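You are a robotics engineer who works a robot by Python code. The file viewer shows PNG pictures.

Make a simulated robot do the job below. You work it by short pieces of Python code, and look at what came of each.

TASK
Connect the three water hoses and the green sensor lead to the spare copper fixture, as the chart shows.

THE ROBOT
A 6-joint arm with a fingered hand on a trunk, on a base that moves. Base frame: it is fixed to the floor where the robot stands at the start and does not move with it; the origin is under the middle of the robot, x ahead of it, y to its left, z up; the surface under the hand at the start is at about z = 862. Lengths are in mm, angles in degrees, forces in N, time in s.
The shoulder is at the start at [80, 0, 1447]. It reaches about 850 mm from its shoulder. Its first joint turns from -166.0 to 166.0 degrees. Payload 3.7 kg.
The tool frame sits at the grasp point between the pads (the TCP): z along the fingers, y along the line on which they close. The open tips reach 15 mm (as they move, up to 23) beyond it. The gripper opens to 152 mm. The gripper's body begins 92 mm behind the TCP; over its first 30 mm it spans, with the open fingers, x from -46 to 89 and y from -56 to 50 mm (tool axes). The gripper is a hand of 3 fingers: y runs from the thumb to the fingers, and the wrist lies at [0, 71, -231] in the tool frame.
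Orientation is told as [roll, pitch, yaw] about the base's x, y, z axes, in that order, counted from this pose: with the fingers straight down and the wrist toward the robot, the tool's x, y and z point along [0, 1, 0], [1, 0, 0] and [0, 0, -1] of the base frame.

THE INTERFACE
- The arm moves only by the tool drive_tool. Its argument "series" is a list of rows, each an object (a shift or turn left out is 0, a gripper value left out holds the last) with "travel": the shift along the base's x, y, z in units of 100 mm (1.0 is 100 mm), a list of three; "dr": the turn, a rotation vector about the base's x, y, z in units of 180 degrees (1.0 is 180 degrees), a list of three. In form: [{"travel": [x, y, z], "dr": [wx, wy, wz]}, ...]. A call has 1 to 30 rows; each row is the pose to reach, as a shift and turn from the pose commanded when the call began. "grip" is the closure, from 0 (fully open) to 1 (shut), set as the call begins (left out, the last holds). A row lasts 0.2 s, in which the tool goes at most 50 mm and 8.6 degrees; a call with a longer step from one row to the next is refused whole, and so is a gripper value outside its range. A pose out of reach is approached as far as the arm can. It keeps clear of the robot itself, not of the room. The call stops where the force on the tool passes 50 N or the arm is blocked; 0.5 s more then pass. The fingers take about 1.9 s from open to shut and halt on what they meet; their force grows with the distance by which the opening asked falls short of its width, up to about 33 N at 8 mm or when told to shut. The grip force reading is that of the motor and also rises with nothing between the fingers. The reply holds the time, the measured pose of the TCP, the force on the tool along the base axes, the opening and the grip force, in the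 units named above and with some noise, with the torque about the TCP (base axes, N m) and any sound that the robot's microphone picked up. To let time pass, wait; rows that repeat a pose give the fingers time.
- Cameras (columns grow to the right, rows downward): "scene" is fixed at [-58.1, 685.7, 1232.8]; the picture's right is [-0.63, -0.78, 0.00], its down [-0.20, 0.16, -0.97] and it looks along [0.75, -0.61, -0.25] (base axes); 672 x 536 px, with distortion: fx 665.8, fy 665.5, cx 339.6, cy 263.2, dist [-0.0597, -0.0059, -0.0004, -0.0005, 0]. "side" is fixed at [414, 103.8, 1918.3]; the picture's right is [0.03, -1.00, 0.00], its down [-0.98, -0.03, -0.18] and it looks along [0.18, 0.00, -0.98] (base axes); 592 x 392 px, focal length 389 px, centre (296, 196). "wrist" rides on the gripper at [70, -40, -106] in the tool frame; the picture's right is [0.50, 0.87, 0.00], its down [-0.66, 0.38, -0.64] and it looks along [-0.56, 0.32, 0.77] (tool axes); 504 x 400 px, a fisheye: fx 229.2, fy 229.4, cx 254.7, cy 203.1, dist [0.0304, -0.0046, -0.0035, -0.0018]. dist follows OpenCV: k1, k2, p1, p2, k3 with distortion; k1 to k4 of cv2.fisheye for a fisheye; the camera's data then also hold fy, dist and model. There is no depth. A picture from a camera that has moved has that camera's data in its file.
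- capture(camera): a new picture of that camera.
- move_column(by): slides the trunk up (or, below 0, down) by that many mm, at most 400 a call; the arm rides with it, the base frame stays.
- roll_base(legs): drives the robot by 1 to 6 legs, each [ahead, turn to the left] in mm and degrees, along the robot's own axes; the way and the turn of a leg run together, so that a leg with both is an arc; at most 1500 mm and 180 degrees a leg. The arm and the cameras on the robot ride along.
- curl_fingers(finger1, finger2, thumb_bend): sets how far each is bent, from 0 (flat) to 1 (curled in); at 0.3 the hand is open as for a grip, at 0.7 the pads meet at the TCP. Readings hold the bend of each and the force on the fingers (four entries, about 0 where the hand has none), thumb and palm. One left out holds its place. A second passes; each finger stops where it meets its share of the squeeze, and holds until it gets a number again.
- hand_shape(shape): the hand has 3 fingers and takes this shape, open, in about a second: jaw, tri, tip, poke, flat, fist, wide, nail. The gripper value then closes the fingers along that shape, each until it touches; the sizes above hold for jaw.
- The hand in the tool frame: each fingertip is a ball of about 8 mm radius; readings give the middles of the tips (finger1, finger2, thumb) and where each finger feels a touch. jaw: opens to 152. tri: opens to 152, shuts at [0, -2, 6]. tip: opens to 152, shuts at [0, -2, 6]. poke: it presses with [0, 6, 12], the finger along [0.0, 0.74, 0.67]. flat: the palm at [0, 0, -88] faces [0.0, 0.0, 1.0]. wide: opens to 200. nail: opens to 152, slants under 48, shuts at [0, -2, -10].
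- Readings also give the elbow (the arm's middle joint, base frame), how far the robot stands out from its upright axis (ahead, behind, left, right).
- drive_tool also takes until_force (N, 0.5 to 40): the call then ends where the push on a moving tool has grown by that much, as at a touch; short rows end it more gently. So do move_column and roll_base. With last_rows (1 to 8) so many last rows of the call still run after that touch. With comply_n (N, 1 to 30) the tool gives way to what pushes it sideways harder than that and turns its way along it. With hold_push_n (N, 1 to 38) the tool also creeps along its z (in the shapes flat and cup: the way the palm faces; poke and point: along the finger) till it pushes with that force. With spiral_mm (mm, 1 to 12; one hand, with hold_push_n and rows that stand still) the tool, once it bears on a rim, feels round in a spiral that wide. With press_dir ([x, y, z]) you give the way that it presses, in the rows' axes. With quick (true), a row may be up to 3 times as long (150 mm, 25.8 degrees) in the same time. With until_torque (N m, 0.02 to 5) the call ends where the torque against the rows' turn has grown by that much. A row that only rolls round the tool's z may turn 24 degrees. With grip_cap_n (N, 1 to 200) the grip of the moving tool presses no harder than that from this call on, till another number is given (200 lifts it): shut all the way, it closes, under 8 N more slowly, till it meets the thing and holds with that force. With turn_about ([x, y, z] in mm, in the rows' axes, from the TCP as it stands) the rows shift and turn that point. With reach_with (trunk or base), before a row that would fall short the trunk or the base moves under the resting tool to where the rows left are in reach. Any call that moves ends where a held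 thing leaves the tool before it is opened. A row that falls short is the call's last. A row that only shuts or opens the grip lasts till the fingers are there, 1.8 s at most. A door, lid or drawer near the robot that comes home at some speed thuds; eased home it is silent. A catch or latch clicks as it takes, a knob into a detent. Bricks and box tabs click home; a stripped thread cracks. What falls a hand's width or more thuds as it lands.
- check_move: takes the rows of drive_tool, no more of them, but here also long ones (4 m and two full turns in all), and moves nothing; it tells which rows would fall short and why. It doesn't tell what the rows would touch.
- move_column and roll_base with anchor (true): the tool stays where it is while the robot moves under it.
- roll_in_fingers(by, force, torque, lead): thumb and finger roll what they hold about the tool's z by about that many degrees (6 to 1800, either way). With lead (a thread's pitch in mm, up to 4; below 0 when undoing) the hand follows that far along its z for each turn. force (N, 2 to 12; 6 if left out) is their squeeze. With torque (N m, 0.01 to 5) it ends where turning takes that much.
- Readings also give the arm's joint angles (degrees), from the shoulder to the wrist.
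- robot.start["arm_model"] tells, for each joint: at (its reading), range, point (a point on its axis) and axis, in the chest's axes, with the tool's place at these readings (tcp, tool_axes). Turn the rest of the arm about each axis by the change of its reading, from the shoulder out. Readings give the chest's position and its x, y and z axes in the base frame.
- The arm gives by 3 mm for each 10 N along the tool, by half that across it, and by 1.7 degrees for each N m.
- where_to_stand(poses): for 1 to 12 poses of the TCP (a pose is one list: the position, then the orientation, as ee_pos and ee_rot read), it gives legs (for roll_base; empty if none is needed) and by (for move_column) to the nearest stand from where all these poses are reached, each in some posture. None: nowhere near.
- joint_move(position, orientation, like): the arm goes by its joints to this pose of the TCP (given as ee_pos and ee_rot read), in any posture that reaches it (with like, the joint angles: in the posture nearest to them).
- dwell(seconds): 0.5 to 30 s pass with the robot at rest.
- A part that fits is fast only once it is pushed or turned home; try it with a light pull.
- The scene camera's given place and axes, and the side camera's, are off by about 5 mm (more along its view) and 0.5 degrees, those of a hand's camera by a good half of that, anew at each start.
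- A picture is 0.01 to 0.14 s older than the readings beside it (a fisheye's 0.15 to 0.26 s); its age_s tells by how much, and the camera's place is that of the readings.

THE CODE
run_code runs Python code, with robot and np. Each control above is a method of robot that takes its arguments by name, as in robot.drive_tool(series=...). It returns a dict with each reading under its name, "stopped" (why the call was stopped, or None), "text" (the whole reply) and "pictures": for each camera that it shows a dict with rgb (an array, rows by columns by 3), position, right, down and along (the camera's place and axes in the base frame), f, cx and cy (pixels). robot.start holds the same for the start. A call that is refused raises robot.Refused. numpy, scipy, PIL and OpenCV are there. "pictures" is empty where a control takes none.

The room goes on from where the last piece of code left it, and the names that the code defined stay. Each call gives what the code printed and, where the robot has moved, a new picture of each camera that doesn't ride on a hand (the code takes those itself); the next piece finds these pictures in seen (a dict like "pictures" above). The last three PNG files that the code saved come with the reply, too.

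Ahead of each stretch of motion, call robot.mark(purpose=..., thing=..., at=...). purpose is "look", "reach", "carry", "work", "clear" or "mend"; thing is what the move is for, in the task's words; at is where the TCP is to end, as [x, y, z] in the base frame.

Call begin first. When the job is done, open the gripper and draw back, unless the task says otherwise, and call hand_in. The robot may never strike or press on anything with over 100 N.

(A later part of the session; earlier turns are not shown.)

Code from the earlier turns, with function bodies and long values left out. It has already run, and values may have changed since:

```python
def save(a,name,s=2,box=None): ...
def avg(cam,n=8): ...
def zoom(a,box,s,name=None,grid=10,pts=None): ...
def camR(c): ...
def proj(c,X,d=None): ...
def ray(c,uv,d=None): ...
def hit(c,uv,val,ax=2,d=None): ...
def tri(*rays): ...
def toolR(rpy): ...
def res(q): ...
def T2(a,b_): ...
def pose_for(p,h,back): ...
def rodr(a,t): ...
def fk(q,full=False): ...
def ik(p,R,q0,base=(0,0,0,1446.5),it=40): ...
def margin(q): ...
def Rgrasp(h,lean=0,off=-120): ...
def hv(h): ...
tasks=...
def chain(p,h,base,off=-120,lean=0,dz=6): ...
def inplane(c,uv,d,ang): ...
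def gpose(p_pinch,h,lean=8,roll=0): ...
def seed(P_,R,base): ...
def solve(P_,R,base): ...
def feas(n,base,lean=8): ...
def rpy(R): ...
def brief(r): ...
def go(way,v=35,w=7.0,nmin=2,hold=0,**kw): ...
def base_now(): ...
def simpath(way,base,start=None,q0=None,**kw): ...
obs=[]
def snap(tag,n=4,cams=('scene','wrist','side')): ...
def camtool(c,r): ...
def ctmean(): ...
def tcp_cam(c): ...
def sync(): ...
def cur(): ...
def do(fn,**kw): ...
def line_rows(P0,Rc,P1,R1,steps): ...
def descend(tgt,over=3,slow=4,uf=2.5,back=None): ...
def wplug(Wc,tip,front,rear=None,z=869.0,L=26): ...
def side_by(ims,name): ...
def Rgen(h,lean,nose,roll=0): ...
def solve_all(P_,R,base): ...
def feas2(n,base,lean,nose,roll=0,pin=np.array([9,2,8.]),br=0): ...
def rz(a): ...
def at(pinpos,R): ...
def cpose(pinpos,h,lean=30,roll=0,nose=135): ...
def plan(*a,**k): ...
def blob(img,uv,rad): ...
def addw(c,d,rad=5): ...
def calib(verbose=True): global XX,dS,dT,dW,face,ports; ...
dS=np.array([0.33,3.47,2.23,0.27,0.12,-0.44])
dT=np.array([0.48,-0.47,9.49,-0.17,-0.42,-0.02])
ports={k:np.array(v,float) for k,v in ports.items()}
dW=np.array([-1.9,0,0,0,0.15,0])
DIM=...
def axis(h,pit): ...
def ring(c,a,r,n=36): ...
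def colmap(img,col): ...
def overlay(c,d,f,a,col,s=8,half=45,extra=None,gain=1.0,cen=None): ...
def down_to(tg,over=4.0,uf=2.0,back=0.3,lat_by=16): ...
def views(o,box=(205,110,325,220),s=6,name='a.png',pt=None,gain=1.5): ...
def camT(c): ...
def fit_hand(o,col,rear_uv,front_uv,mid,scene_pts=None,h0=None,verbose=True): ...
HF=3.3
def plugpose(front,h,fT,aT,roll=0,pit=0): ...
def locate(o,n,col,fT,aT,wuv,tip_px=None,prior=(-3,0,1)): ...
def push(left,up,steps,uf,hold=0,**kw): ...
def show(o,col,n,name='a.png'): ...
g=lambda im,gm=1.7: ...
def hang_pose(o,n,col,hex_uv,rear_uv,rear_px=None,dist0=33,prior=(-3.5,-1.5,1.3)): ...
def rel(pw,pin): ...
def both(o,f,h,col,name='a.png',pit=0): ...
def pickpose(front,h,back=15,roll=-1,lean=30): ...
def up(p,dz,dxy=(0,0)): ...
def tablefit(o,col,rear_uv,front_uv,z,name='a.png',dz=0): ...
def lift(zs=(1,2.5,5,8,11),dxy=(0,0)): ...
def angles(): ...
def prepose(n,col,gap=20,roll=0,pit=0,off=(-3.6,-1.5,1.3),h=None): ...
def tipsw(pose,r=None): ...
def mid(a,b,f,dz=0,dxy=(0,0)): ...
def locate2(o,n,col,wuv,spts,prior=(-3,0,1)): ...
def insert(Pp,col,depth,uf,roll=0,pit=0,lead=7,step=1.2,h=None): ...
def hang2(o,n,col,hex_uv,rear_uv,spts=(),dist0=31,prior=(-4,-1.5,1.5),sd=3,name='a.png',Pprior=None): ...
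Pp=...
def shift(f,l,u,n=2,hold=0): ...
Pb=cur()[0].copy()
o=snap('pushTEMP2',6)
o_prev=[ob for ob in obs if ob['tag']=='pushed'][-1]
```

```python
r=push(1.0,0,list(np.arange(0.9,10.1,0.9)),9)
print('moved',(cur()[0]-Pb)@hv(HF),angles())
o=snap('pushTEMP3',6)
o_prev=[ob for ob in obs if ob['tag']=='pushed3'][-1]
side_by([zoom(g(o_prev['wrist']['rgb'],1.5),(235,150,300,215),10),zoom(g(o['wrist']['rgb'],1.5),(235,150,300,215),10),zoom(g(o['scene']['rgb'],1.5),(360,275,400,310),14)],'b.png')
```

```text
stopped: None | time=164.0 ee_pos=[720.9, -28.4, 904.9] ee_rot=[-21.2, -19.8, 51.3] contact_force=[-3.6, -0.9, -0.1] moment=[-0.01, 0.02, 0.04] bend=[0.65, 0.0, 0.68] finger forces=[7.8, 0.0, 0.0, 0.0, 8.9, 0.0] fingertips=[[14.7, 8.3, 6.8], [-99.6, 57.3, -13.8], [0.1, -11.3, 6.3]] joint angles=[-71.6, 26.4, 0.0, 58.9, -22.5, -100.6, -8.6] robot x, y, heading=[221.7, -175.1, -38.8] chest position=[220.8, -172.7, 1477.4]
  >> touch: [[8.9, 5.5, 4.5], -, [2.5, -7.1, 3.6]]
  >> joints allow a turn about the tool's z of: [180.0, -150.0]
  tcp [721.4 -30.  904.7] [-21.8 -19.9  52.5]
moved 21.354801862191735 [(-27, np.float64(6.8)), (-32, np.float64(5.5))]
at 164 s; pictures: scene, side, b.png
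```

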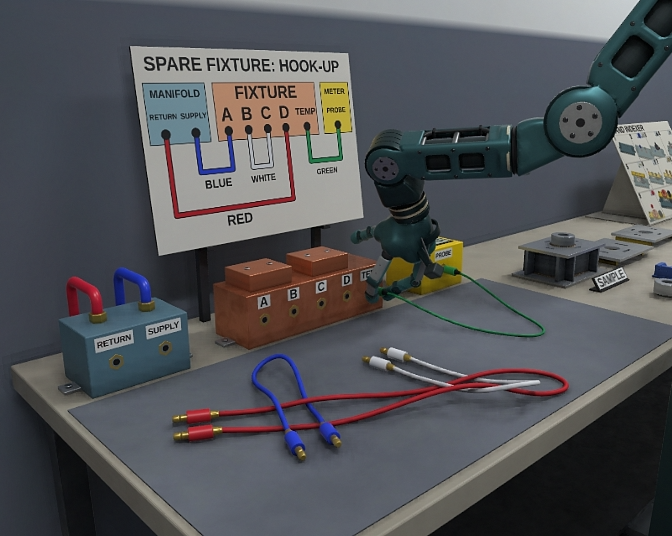

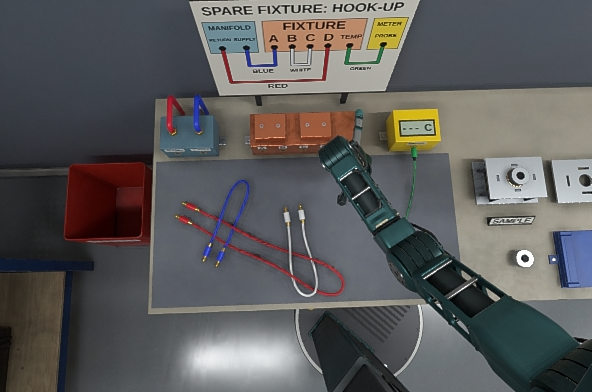

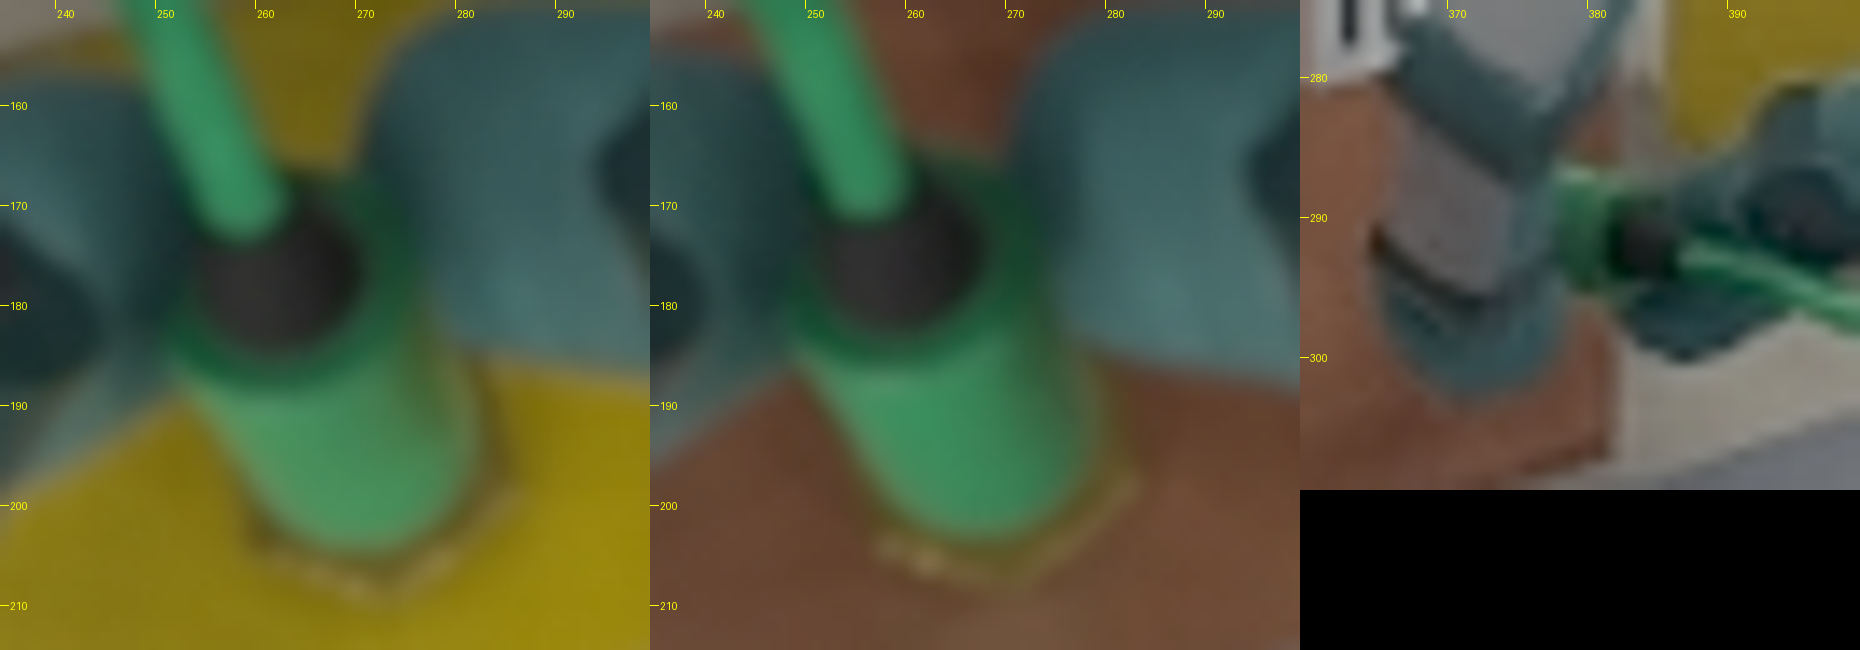

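```python
Pb=cur()[0].copy()
r=push(0,0,[1.5,3,4,4,1,-2.5,-5.5,-7],None,hold=2)
print('moved',(cur()[0]-Pb)@hv(HF),angles())
o=snap('pullTEMP',6)
side_by([zoom(g(obs[-2]['scene']['rgb'],1.5),(360,275,400,310),14),zoom(g(o['wrist']['rgb'],1.5),(235,150,300,215),8),zoom(g(o['scene']['rgb'],1.5),(360,275,400,310),14)],'b.png')
```

```text
stopped: None | time=166.5 ee_pos=[720.0, -29.0, 902.8] ee_rot=[-21.5, -20.2, 51.4] contact_force=[3.3, -0.1, -0.7] mean force=[3.02, -0.21, -0.12] moment=[0.01, -0.01, 0.01] bend=[0.66, 0.0, 0.69] finger forces=[7.2, 0.0, 0.0, 0.1, 9.3, 0.1] fingertips=[[14.7, 8.3, 6.8], [-99.6, 57.3, -13.8], [0.3, -9.0, 5.6]] joint angles=[-71.8, 25.3, 0.0, 60.6, -22.6, -100.8, -8.4] robot x, y, heading=[221.7, -175.1, -38.8] chest position=[222.5, -172.4, 1477.4]
  >> touch: [[9.5, 5.5, 3.5], -, [2.0, -5.4, 3.6]]
  >> joints allow a turn about the tool's z of: [180.0, -150.0]
  tcp [719.6 -30.1 904.2] [-22.  -20.3  52.5]
moved -1.825730744995337 [(-33, np.float64(6.8)), (-32, np.float64(4.5))]
at 166 s; pictures: scene, side, b.png
```

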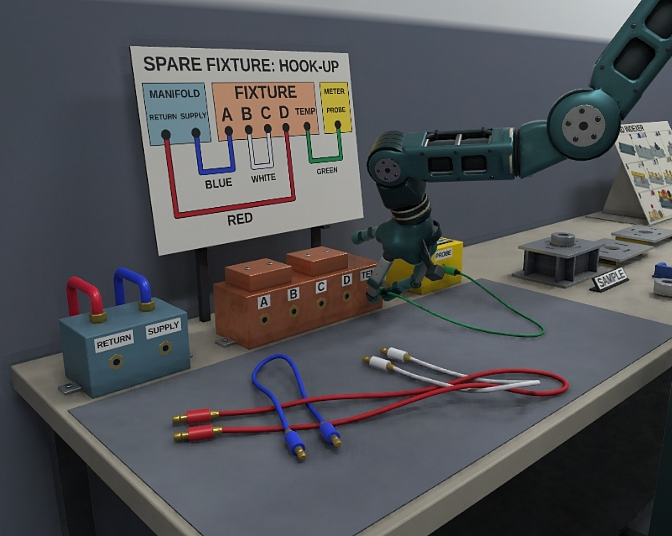

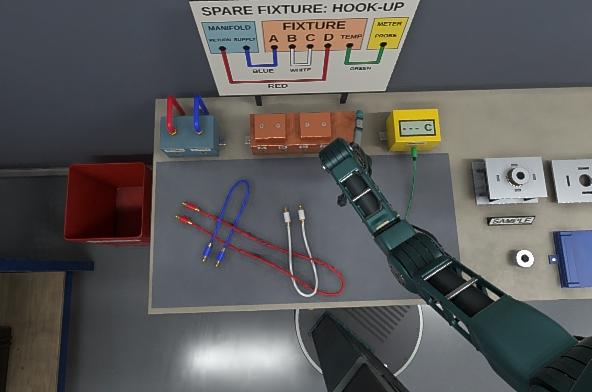

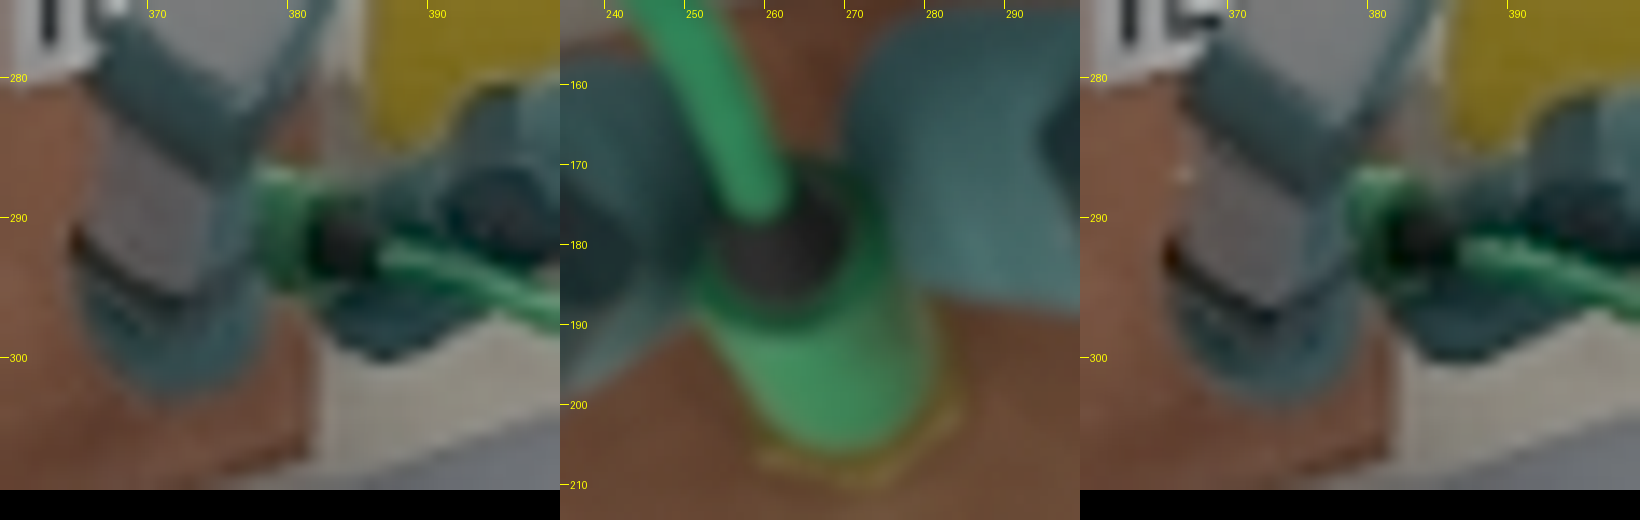

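```python
names=['W2','W1','C','B','B1','A','R1','D','B2','SUP','R2','RET']
print('            ',' '.join('%4s'%n_ for n_ in names))
for bx,by,bh in [(222,57,-45),(222,57,-20),(222,57,0),(222,57,20),(222,57,45),(222,30,0),(222,30,30),(222,0,0),(222,0,34),(200,30,0),(200,57,0),(180,57,0),(222,90,0),(222,-30,34),(200,0,34)]:
    print((bx,by,bh),' '.join('%4d'%feas2(n_,(bx,by,bh,1477),36 if n_ in ports else 33,135) for n_ in names))
```

```text
W2   W1    C    B   B1    A   R1    D   B2  SUP   R2  RET
(222, 57, -45)   18   13   20   17   15   17   37   23   14  -99   34  -99
(222, 57, -20)   21   15   20   17   15   15   34   24   13   22   31  -99
(222, 57, 0)   24   19   22   18   12   15   34   26   10   17   31  -99
(222, 57, 20)   23   23   24   20    7   17   35   28    4   15   32   17
(222, 57, 45)   25   25   27   23    1   20   37   31   -2   16   34   22
(222, 30, 0)   21   15   20   17   15   14   34   24   14   20   31  -99
(222, 30, 30)   24   21   23   19    9   17   35   28    6   17   32  -99
(222, 0, 0)   17   12   18   15   19   14   34   22   18  -99   32  -99
(222, 0, 34)   23   18   22   18   12   16   35   26   10   21   32  -99
(200, 30, 0)   21   16   21   18   12   17   36   25   11   14   33  -99
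(200, 57, 0)   25   19   23   20    9   17   36   27    7   21   33  -99
(180, 57, 0)   25   20   24   21    7   19   38   28    4   19   35  -99
(222, 90, 0)   23   23   24   20    7   17   35   29    4   14   32   21
(222, -30, 34)   19   14   20   17   15   15   35   24   14  -99   33  -99
(200, 0, 34)   23   18   23   20    9   18   37   27    7   16   34  -99
at 166 s; pictures: none, as the robot has not moved
```

```python
ob=[x_ for x_ in obs if x_['tag']=='G2re'][-1]
zoom(g(ob['wrist']['rgb'],1.5),(130,120,430,340),5,name='a.png')
zoom(g(ob['scene']['rgb'],1.5),(420,240,580,380),8,name='b.png')
ob2=[x_ for x_ in obs if x_['tag']=='G2hover'][-1]
zoom(g(ob2['side']['rgb'],1.5),(295,220,395,300),12,name='c.png')
```

```text
at 166 s; pictures: a.png, b.png, c.png
```

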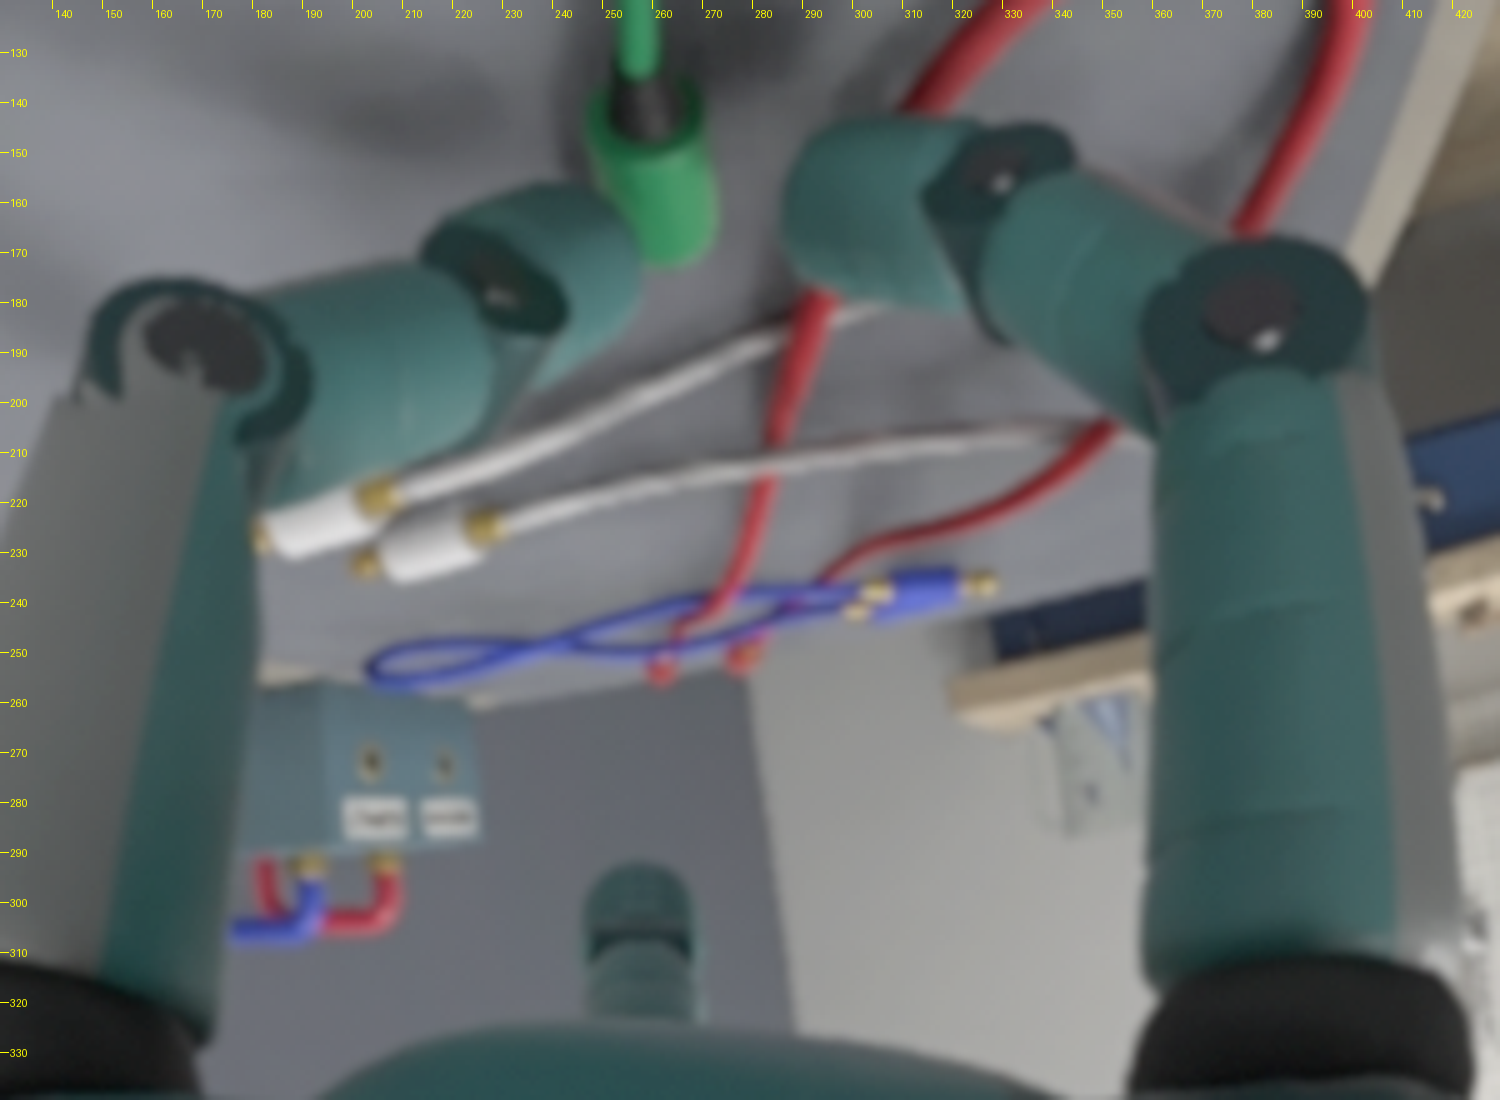

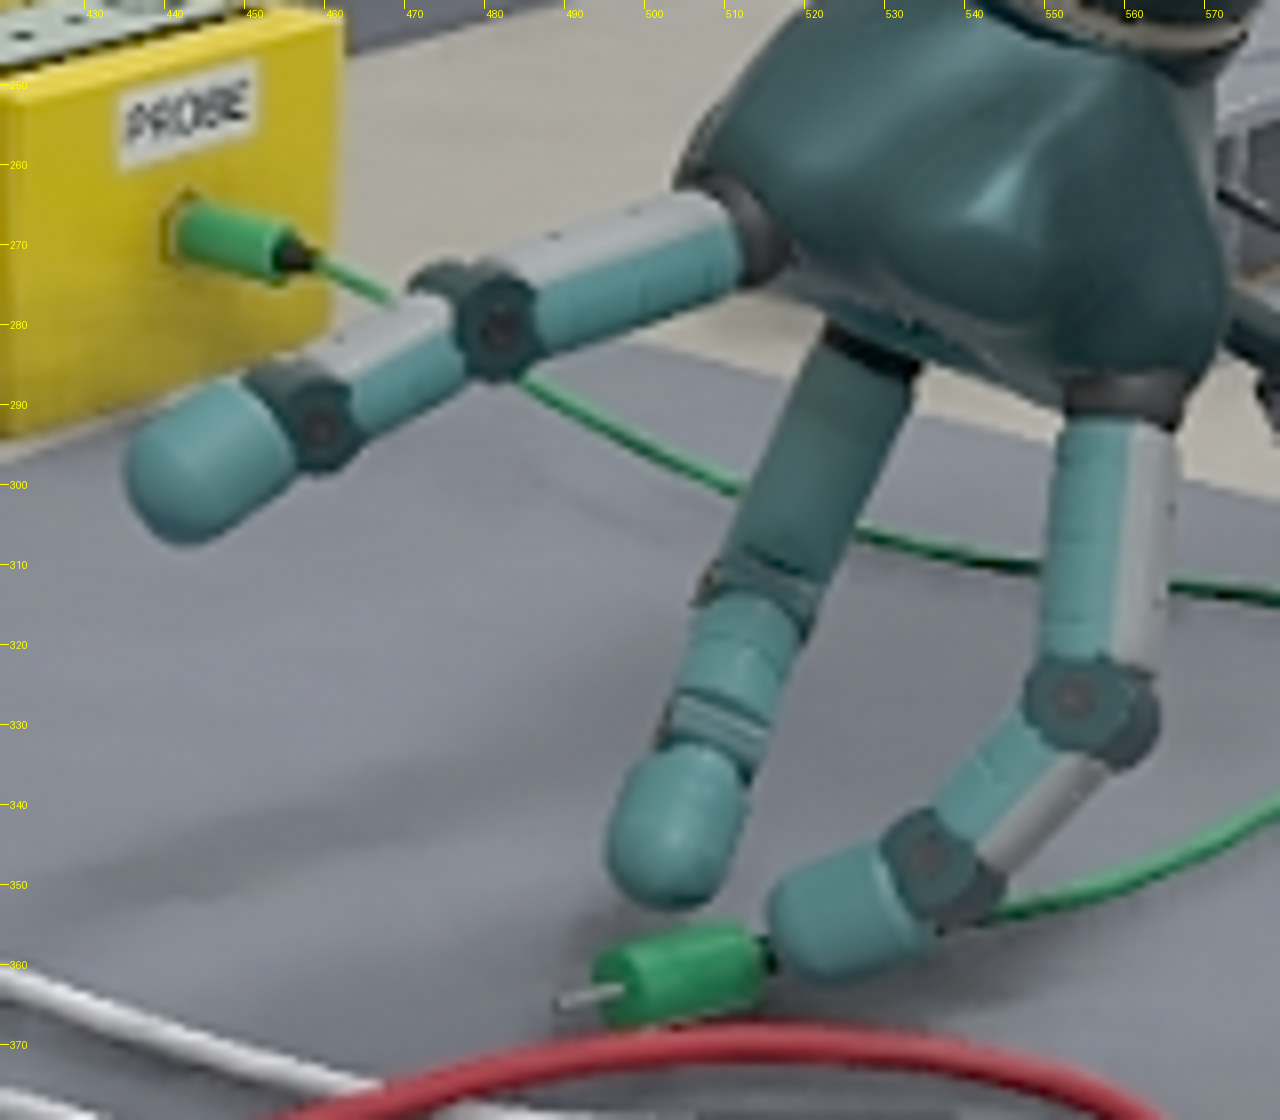

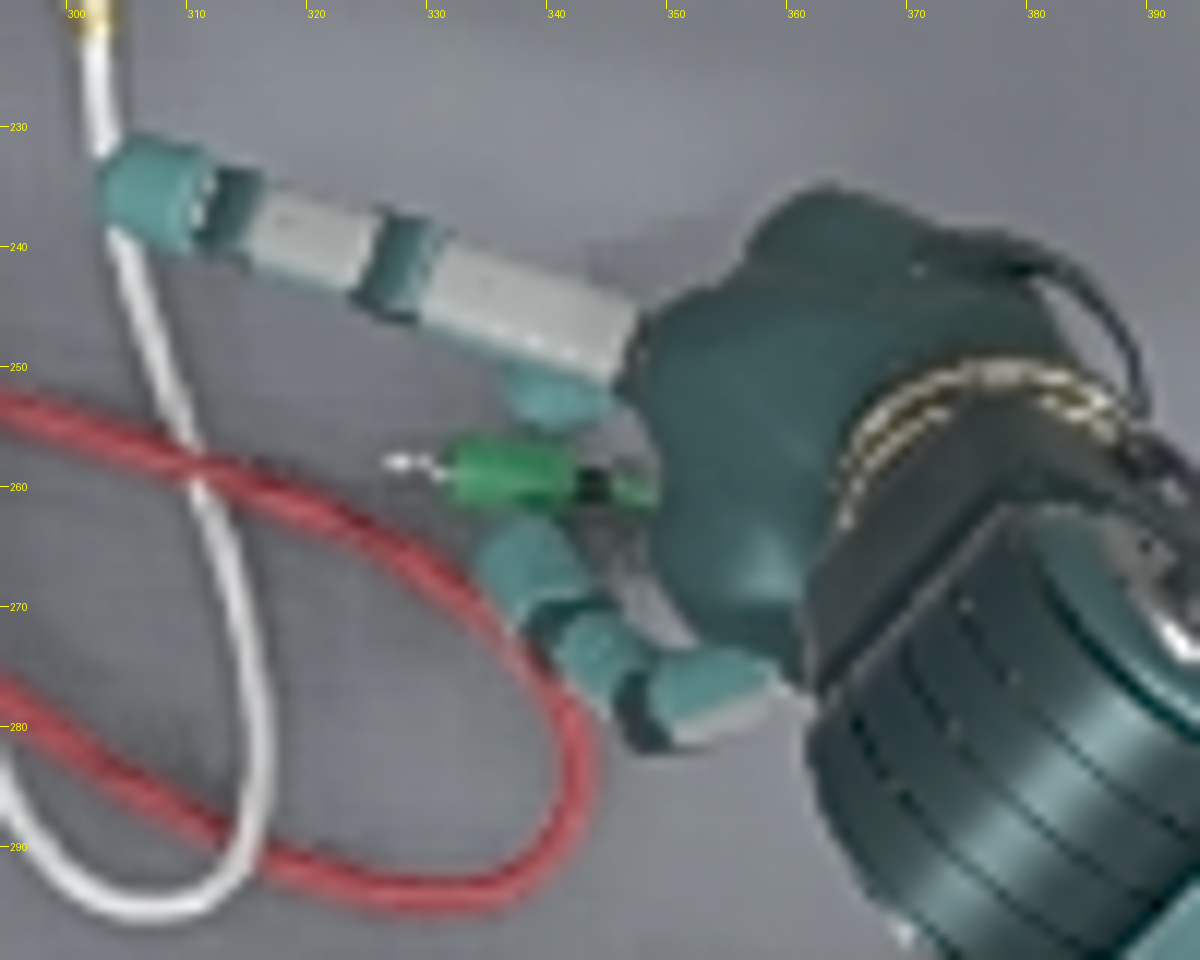

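```python
def _f():
    c=ob['wrist'];P_,R_=tcp_cam(c)
    def onplane(cam,d,uv,ang,offs,shift_=np.zeros(3)):
        p,v=ray(cam,uv,d); p=R_.T@(p+shift_-P_); v=R_.T@v
        nrm=np.array([np.sin(np.radians(ang)),-np.cos(np.radians(ang)),0]); t=(offs-p@nrm)/(v@nrm); X=p+v*t
        return np.round([X@np.array([np.cos(np.radians(ang)),np.sin(np.radians(ang)),0]),X[2]],1)
    for w in (8,9.5,11):
        print(w,'f1 DIP',onplane(c,dW,(327.5,153.5),30,w),onplane(ob['scene'],dS,(535.5,346.8),30,-w,np.array([-1.8,-3.3,3.1])),'PIP',onplane(c,dW,(379.5,181.5),30,w),onplane(ob['scene'],dS,(554,326.7),30,-w,np.array([-1.8,-3.3,3.1])),
          'th DIP',onplane(c,dW,(227.5,176),-90,-w),'PIP',onplane(c,dW,(170.5,188.5),-90,-w))
    print(ob['r']['fingertips'])
    for nm,uv in [('f2 tip',(442.5,299.5)),('f2 DIP',(459.5,292.8)),('f2 PIP',(481.8,280.2)),('f2 MCP',(512,268))]:
        print(nm,onplane(ob['scene'],dS,uv,150,9.5 if 'IP' in nm else 0,np.array([-1.8,-3.3,3.1])))
_f()
```

```text
8 f1 DIP [42.6 -9.3] [43.5 -9.1] PIP [ 55.4 -42.5] [ 55.2 -42.4] th DIP [ 22.8 -13.9] PIP [ 44.6 -38.5]
9.5 f1 DIP [ 42.5 -11.8] [44.  -9.1] PIP [ 55.  -44.1] [ 55.7 -42.3] th DIP [ 23.3 -16.3] PIP [ 44.4 -40.3]
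11 f1 DIP [ 42.4 -14.2] [44.6 -9. ] PIP [ 54.6 -45.7] [ 56.3 -42.2] th DIP [ 23.7 -18.6] PIP [ 44.3 -42. ]
[[23.0, 14.8, 5.4], [-99.6, 57.3, -13.8], [-0.7, -10.0, 5.3]]
f2 tip [117.  -14.2]
f2 DIP [103.9 -30.9]
f2 PIP [ 81.  -58.3]
f2 MCP [ 39.4 -92.5]
at 166 s; pictures: none, as the robot has not moved
```

```python
PINH=np.array([10.9,1.9,7.5])
def hpick(front,h,back=17.5,roll=1.5,lean=33,nose=140):
    R=Rgen(h,lean,nose,roll); return (np.array(front,float)-back*hv(h)-R@PINH,R)
def _t():
    R=Rgen(0,33,140,1.5)
    for nm,p in [('f1',(26,14.5,5.8)),('f1 closed',(15.5,9,6.5)),('th',(0,-9,6)),('th pushed',(0,-14,5)),('f2',(-99.6,57.3,-13.8))]: print(nm,(R@(np.array(p)-PINH)).round(1))
_t()
W1p=hpick(tasks['W1'][0],10); hovW=up(W1p,45)
Pc,Rc_=cur()
w1=(Pc+hv(HF)*-9+hv(HF+90)*-5+[0,0,5],Rc_)
w2=(Pc+hv(HF)*-45+hv(HF+90)*-2+[0,0,45],Rgen(HF+3,34,135))
way=[w1,w2,hovW]
print(simpath(way,base_now(),v=30))
b0=np.array(base_now())
for b in [(221.7,-175.1,-38.8),(162,-127,-38.8),(103,-80,-38.8),(103,-80,-15),(103,-80,10),(103,-80,34),(162,-40,34),(222,0,34)]:
    s_=solve_all(hovW[0],hovW[1],(*b,1477)); print(b,s_[0].round(0),margin(s_[0]).round(0))
```

```text
f1 [-3.8 19.4  0. ]
f1 closed [0.3 8.4 1.6]
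th [  0.3 -15.4   1.6]
th pushed [ -2.9 -19.2   0.6]
f2 [ 89.3 -30.8  82.6]
([10, 5, 3, 2, 0, 0, 0, 0, 0, 2], array([-103.4,   19.2,   73.4,  -20.8, -112.6,    9.2]))
(221.7, -175.1, -38.8) [-104.   20.   72.  -21. -112.    9.] [ 60.  86.  70. 143.   3. 163.]
(162, -127, -38.8) [ -93.   18.   76.  -24. -109.   -2.] [ 71.  84.  71. 140.   6. 170.]
(103, -80, -38.8) [ -82.   18.   75.  -26. -104.  -12.] [ 82.  84.  72. 138.  11. 160.]
(103, -80, -15) [ -57.   13.   83.  -27. -106.  -15.] [107.  79.  64. 137.   9. 157.]
(103, -80, 10) [ -28.    9.   89.  -28. -106.  -19.] [136.  75.  58. 136.   9. 153.]
(103, -80, 34) [   2.    7.   91.  -28. -103.  -24.] [162.  73.  56. 136.  12. 148.]
(162, -40, 34) [   2.   -5.  104.  -29. -105.  -25.] [162.  61.  43. 135.  10. 147.]
(222, 0, 34) [   3.  -17.  115.  -28. -103.  -25.] [161.  49.  32. 136.  12. 147.]
at 166 s; pictures: none, as the robot has not moved
```

```python
park=(np.array([620,45,945.]),Rgen(8,42,138))
way=[w1,(w2[0],Rgen(HF+3,37,135)),park]
ms,_=simpath(way,base_now(),v=28);print(ms)
mm=[]
for b in [(221.7,-175.1,-38.8),(162,-127,-38.8),(103,-80,-38.8),(103,-80,-15),(103,-80,10),(103,-80,34),(162,-40,34),(222,0,34)]:
    s_=solve_all(park[0],park[1],(*b,1477)); mm.append(int(margin(s_[0]).min()))
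print(mm)
assert min(ms)>5 and min(mm)>5
robot.mark(purpose='clear',thing='green sensor lead, plug in TEMP',at=park[0].tolist())
r=do('curl_fingers',finger1=0.585,thumb_bend=0.69)
r=go(way,v=28)
o=snap('afterTEMP',6)
side_by([zoom(g(o['scene']['rgb'],1.4),(350,270,410,315),12),zoom(g(o['wrist']['rgb'],1.4),(130,150,290,270),5)],'a.png')
```

```text
[10, 7, 6, 6, 5, 5, 6]
[6, 12, 19, 18, 20, 22, 23, 26]
Traceback (most recent call last):
  File "code109", line 8, in <module>
    assert min(ms)>5 and min(mm)>5
           ^^^^^^^^^^^^^^^^^^^^^^^
AssertionError
at 166 s; pictures: none, as the robot has not moved
```

```python
park=(np.array([630,15,942.]),Rgen(8,45,138))
way=[w1,(w2[0]+[0,0,-8],Rgen(HF+3,39,135)),park]
ms,_=simpath(way,base_now(),v=28);print(ms)
assert min(ms)>4
robot.mark(purpose='clear',thing='green sensor lead, plug in TEMP',at=park[0].tolist())
r=do('curl_fingers',finger1=0.585,thumb_bend=0.69)
r=go(way,v=28)
o=snap('afterTEMP',6)
side_by([zoom(g(o['scene']['rgb'],1.4),(350,270,410,315),12),zoom(g(o['wrist']['rgb'],1.4),(130,150,290,270),5)],'a.png')
```

```text
[10, 8, 9, 9, 9]
stopped: None | time=167.8 ee_pos=[714.7, -32.7, 904.8] ee_rot=[-21.4, -20.0, 51.3] contact_force=[-2.2, -5.5, -0.1] mean force=[0.48, -2.15, -1.12] moment=[-0.07, -0.01, 0.03] bend=[0.59, 0.0, 0.7] finger forces=[0.1, 0.0, 0.0, 0.0, 4.6, 0.0] fingertips=[[24.6, 15.3, 7.0], [-99.6, 57.3, -13.8], [-0.9, -6.7, 8.0]] joint angles=[-71.8, 24.9, 0.0, 61.4, -22.6, -101.5, -8.6] robot x, y, heading=[221.7, -175.1, -38.8] chest position=[220.0, -173.9, 1477.1]
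  >> touch: [-, -, [2.5, -2.4, 6.0]]
  tcp [715.5 -32.  904.9] [-21.9 -20.1  52.4]
stopped: None | time=169.3 ee_pos=[631.3, 18.7, 944.0] ee_rot=[-36.0, -28.6, 64.4] contact_force=[0.3, 0.3, -0.7] moment=[0.0, 0.0, 0.0] bend=[0.58, 0.0, 0.69] finger forces=[0.0, 0.0, 0.0, 0.0, 0.1, 0.0] fingertips=[[26.5, 14.8, 6.0], [-99.6, 57.3, -13.8], [0.4, -9.5, 6.9]] joint angles=[-90.5, 8.3, 0.0, 88.7, -31.0, -105.5, 2.3] robot x, y, heading=[221.7, -175.1, -38.8] chest position=[220.3, -173.0, 1476.7]
  >> joints allow a turn about the tool's z of: [160.0, -170.0]
  tcp [630.   18.6 942.7] [-36.8 -28.5  65.6]
at 169 s; pictures: scene, side, a.png
```

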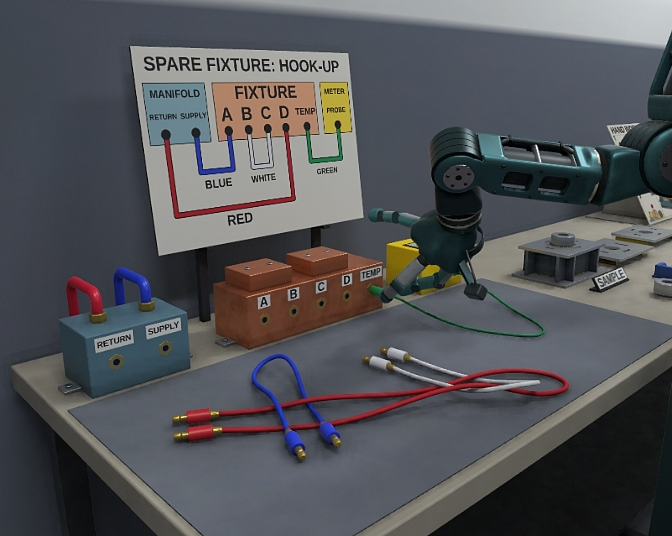

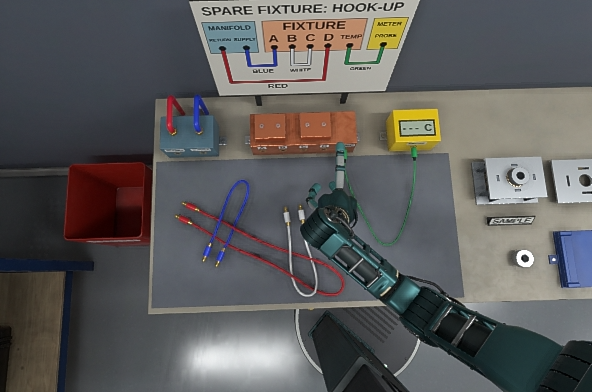

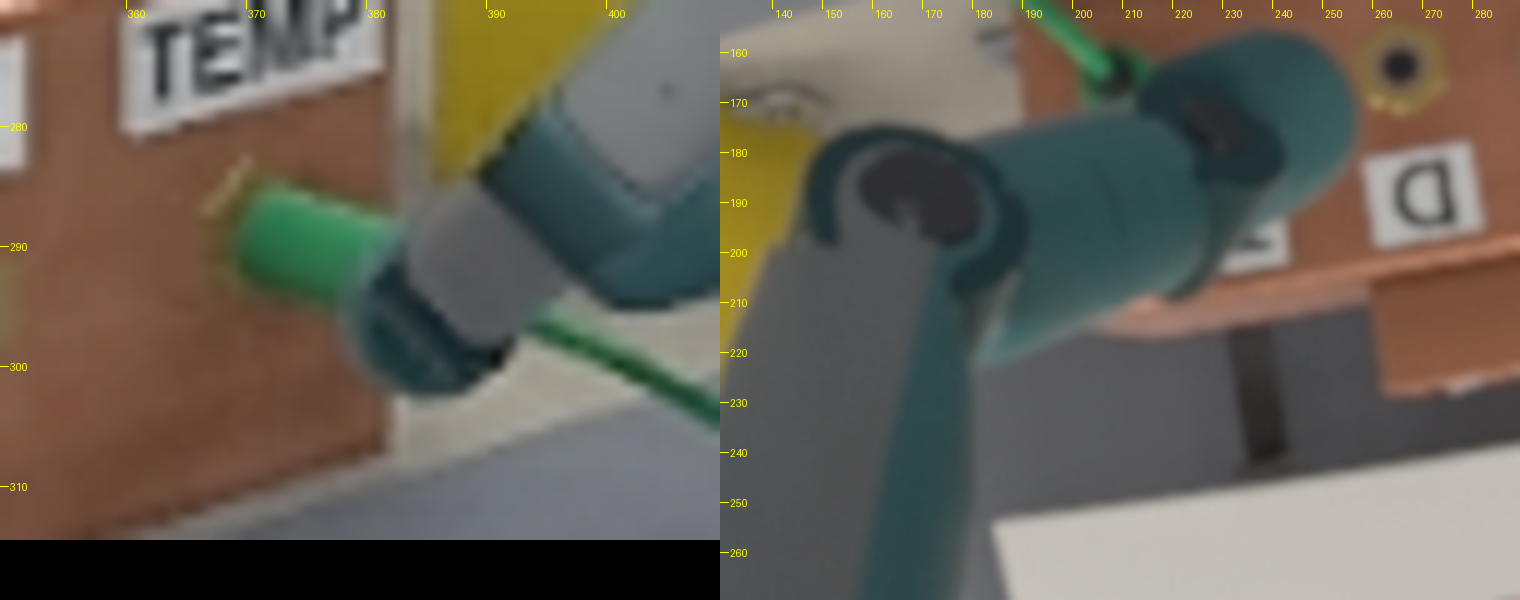

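```python
robot.mark(purpose='reach',thing='white hose, left plug',at=W1p[0].tolist())
r=do('roll_base',legs=[[-152,0],[0,72.8],[143,0]],anchor=True)
print(base_now())
hovW=up(W1p,26)
print(simpath([hovW],base_now()))
```

```text
stopped: None | time=186.1 ee_pos=[627.8, 14.8, 943.3] ee_rot=[-36.0, -28.8, 64.9] contact_force=[-0.4, 0.3, 0.4] moment=[0.0, 0.0, 0.01] bend=[0.58, 0.0, 0.69] finger forces=[0.0, 0.1, 0.1, 0.0, 0.0, 0.0] fingertips=[[26.5, 14.8, 6.0], [-99.6, 57.3, -13.8], [0.4, -9.5, 6.9]] joint angles=[33.5, -14.4, 0.0, 112.7, -26.2, -80.6, -42.9] robot x, y, heading=[217.0, 0.8, 34.7] chest position=[214.1, -0.7, 1477.2]
  tcp [627.2  16.1 942. ] [-36.8 -28.6  66.1]
(214.1, -0.7, np.float64(34.381340228618726), 1477.2)
([32, 28, 23, 18, 15], array([  4.2, -15.5, 110. , -28.1, -99.5, -24.5]))
at 186 s; pictures: scene, side
```

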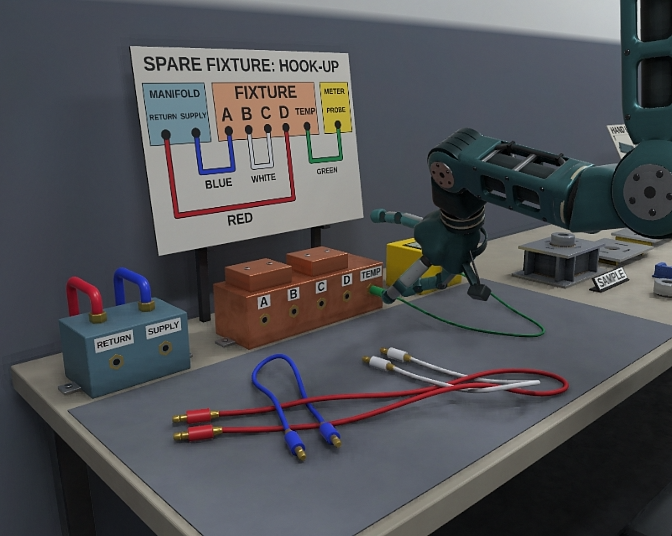

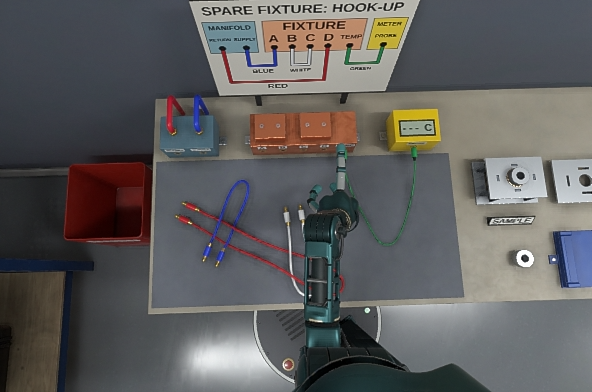

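```python
r=go([mid(cur(),hovW,0.7,10),hovW],v=28)
o=snap('W1hover',6)
side_by([overlay(o['wrist'],dW,tasks['W1'][0],hv(10),'white',s=10,half=48,gain=1.2)],'a.png')
```

```text
stopped: None | time=187.6 ee_pos=[549.9, 114.7, 905.5] ee_rot=[-25.3, -21.4, 63.5] contact_force=[-0.5, 0.4, -0.1] moment=[-0.02, 0.03, -0.01] bend=[0.58, 0.0, 0.69] finger forces=[0.0, 0.0, 0.0, 0.1, 0.0, 0.0] fingertips=[[26.5, 14.8, 6.0], [-99.6, 57.3, -13.8], [0.4, -9.5, 6.9]] joint angles=[3.9, -15.5, 0.0, 110.3, -28.0, -100.5, -23.4] robot x, y, heading=[216.8, 0.7, 34.7] chest position=[213.6, -1.4, 1476.6]
  >> joints allow a turn about the tool's z of: [160.0, -50.0]
  tcp [549.4 114.5 905.8] [-25.9 -21.7  64.4]
at 188 s; pictures: scene, side, a.png
```

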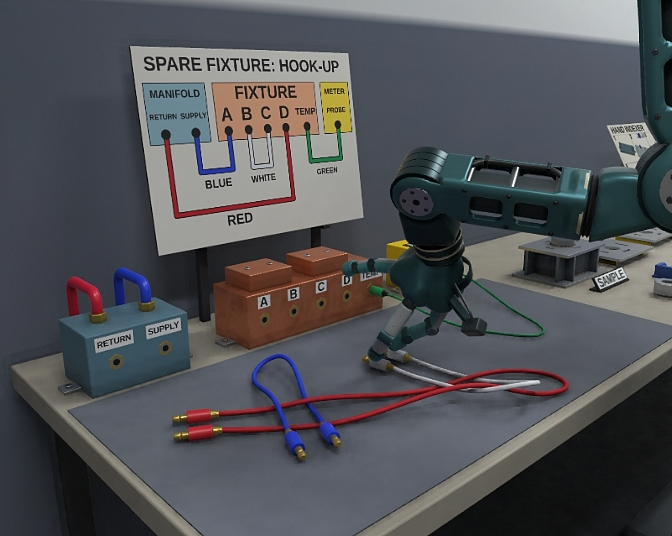

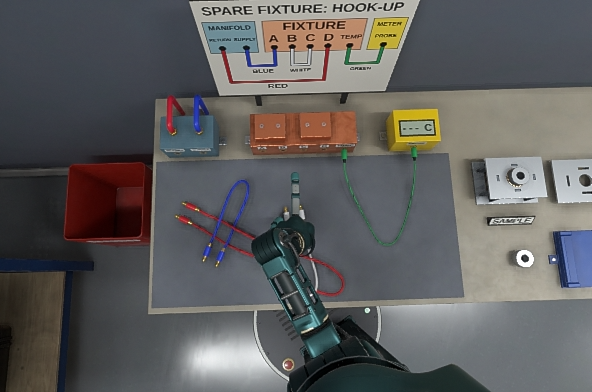

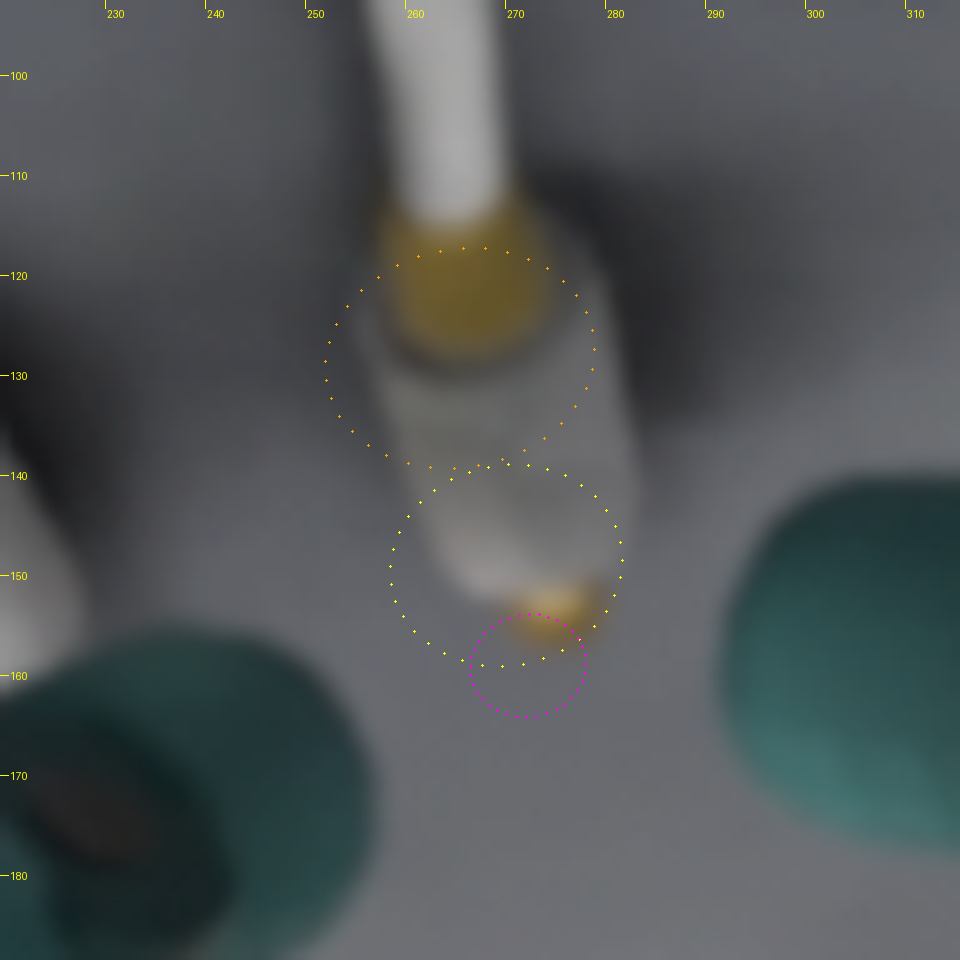

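```python
def stretch(img,box,lo=None,hi=None):
    x0,y0,x1,y1=box; p=img[y0:y1,x0:x1].astype(float); lo=np.percentile(p,2) if lo is None else lo; hi=np.percentile(p,98) if hi is None else hi
    return np.clip((img.astype(float)-lo)/(hi-lo)*255,0,255).astype(np.uint8)
def tablefit(o,col,rear_uv,front_uv,z,name='a.png',dz=0,st=True):
    c=o['wrist']; b=hit(c,rear_uv,z+dz,d=dW); f=hit(c,front_uv,z,d=dW); v=f-b; L=np.linalg.norm(v); a=v/L
    h=np.degrees(np.arctan2(a[1],a[0])); m=(f+b)/2; f=m+a*13
    print('front',f,'heading %.1f'%h,'length %.1f'%L)
    c2=dict(c); u=np.array(front_uv).astype(int)
    if st: c2['rgb']=stretch(c['rgb'],(u[0]-18,u[1]-35,u[0]+14,u[1]+14))
    side_by([overlay(c2,dW,f,a,col,s=11,half=40,extra=[(f-a*36,4.5,'cyan')])],name); return f,h
fW,hW=tablefit(o,'white',(267.2,121.3),(272.7,143.0),869.3)
```

```text
front [559.5 128.3 869.3] heading 11.6 length 25.2
at 188 s; pictures: a.png
```

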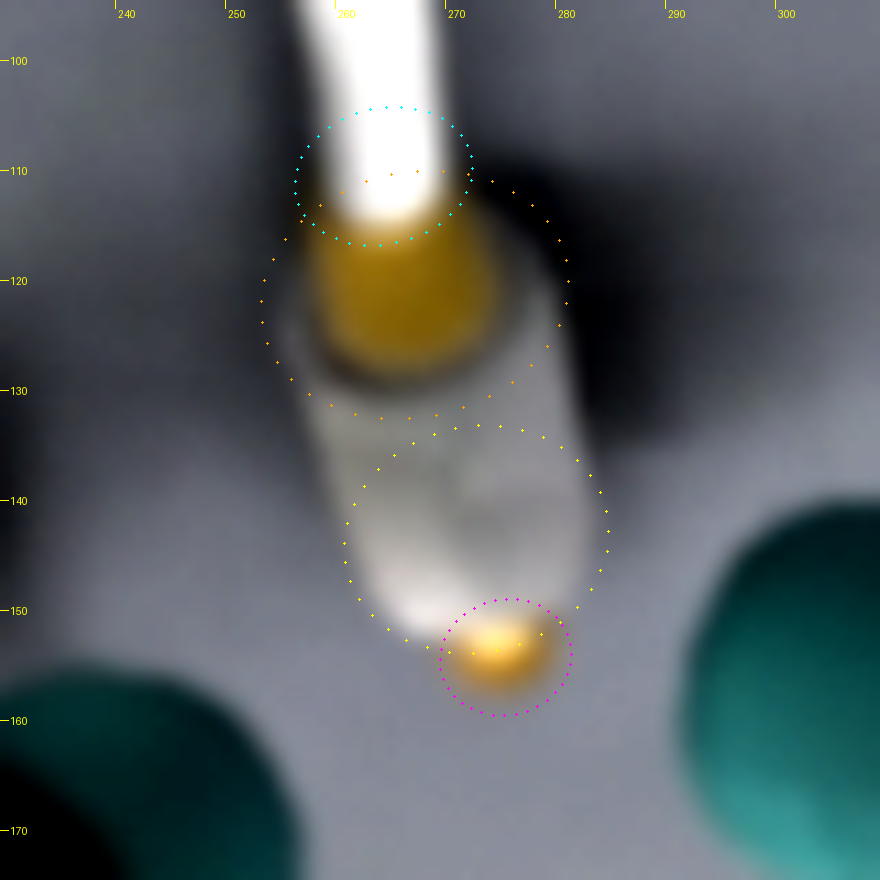

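```python
for c_ in ('white','red','blue'): DIM[c_]['r']=7.5
P_,R_=cur()
pts=[P_+R_@np.array(t) for t in [(26.5,15.2,6),(-99.6,57.3,-13.8),(0,-9.5,6),(-90,52,-30.9),(-70,40.5,-58.3)]]
ims=[]
us=proj(o['scene'],np.array(pts),dS); ut=proj(o['side'],np.array(pts),dT)
ims.append(zoom(g(o['scene']['rgb'],1.4),(335,255,425,380),7,pts=us))
ims.append(zoom(g(o['side']['rgb'],1.4),(265,165,325,235),12,pts=ut))
side_by(ims,'a.png')
wp={}
uv=proj(o['wrist'],np.array([ports[k] for k in ('A','B','C','D')]),dW); print(uv)
zoom(g(o['wrist']['rgb'],1.3),(170,185,330,260),9,name='b.png',pts=uv)
```

```text
[[313.1 225.9]
 [273.8 231.5]
 [233.9 236.6]
 [195.5 240.9]]
at 188 s; pictures: a.png, b.png
```

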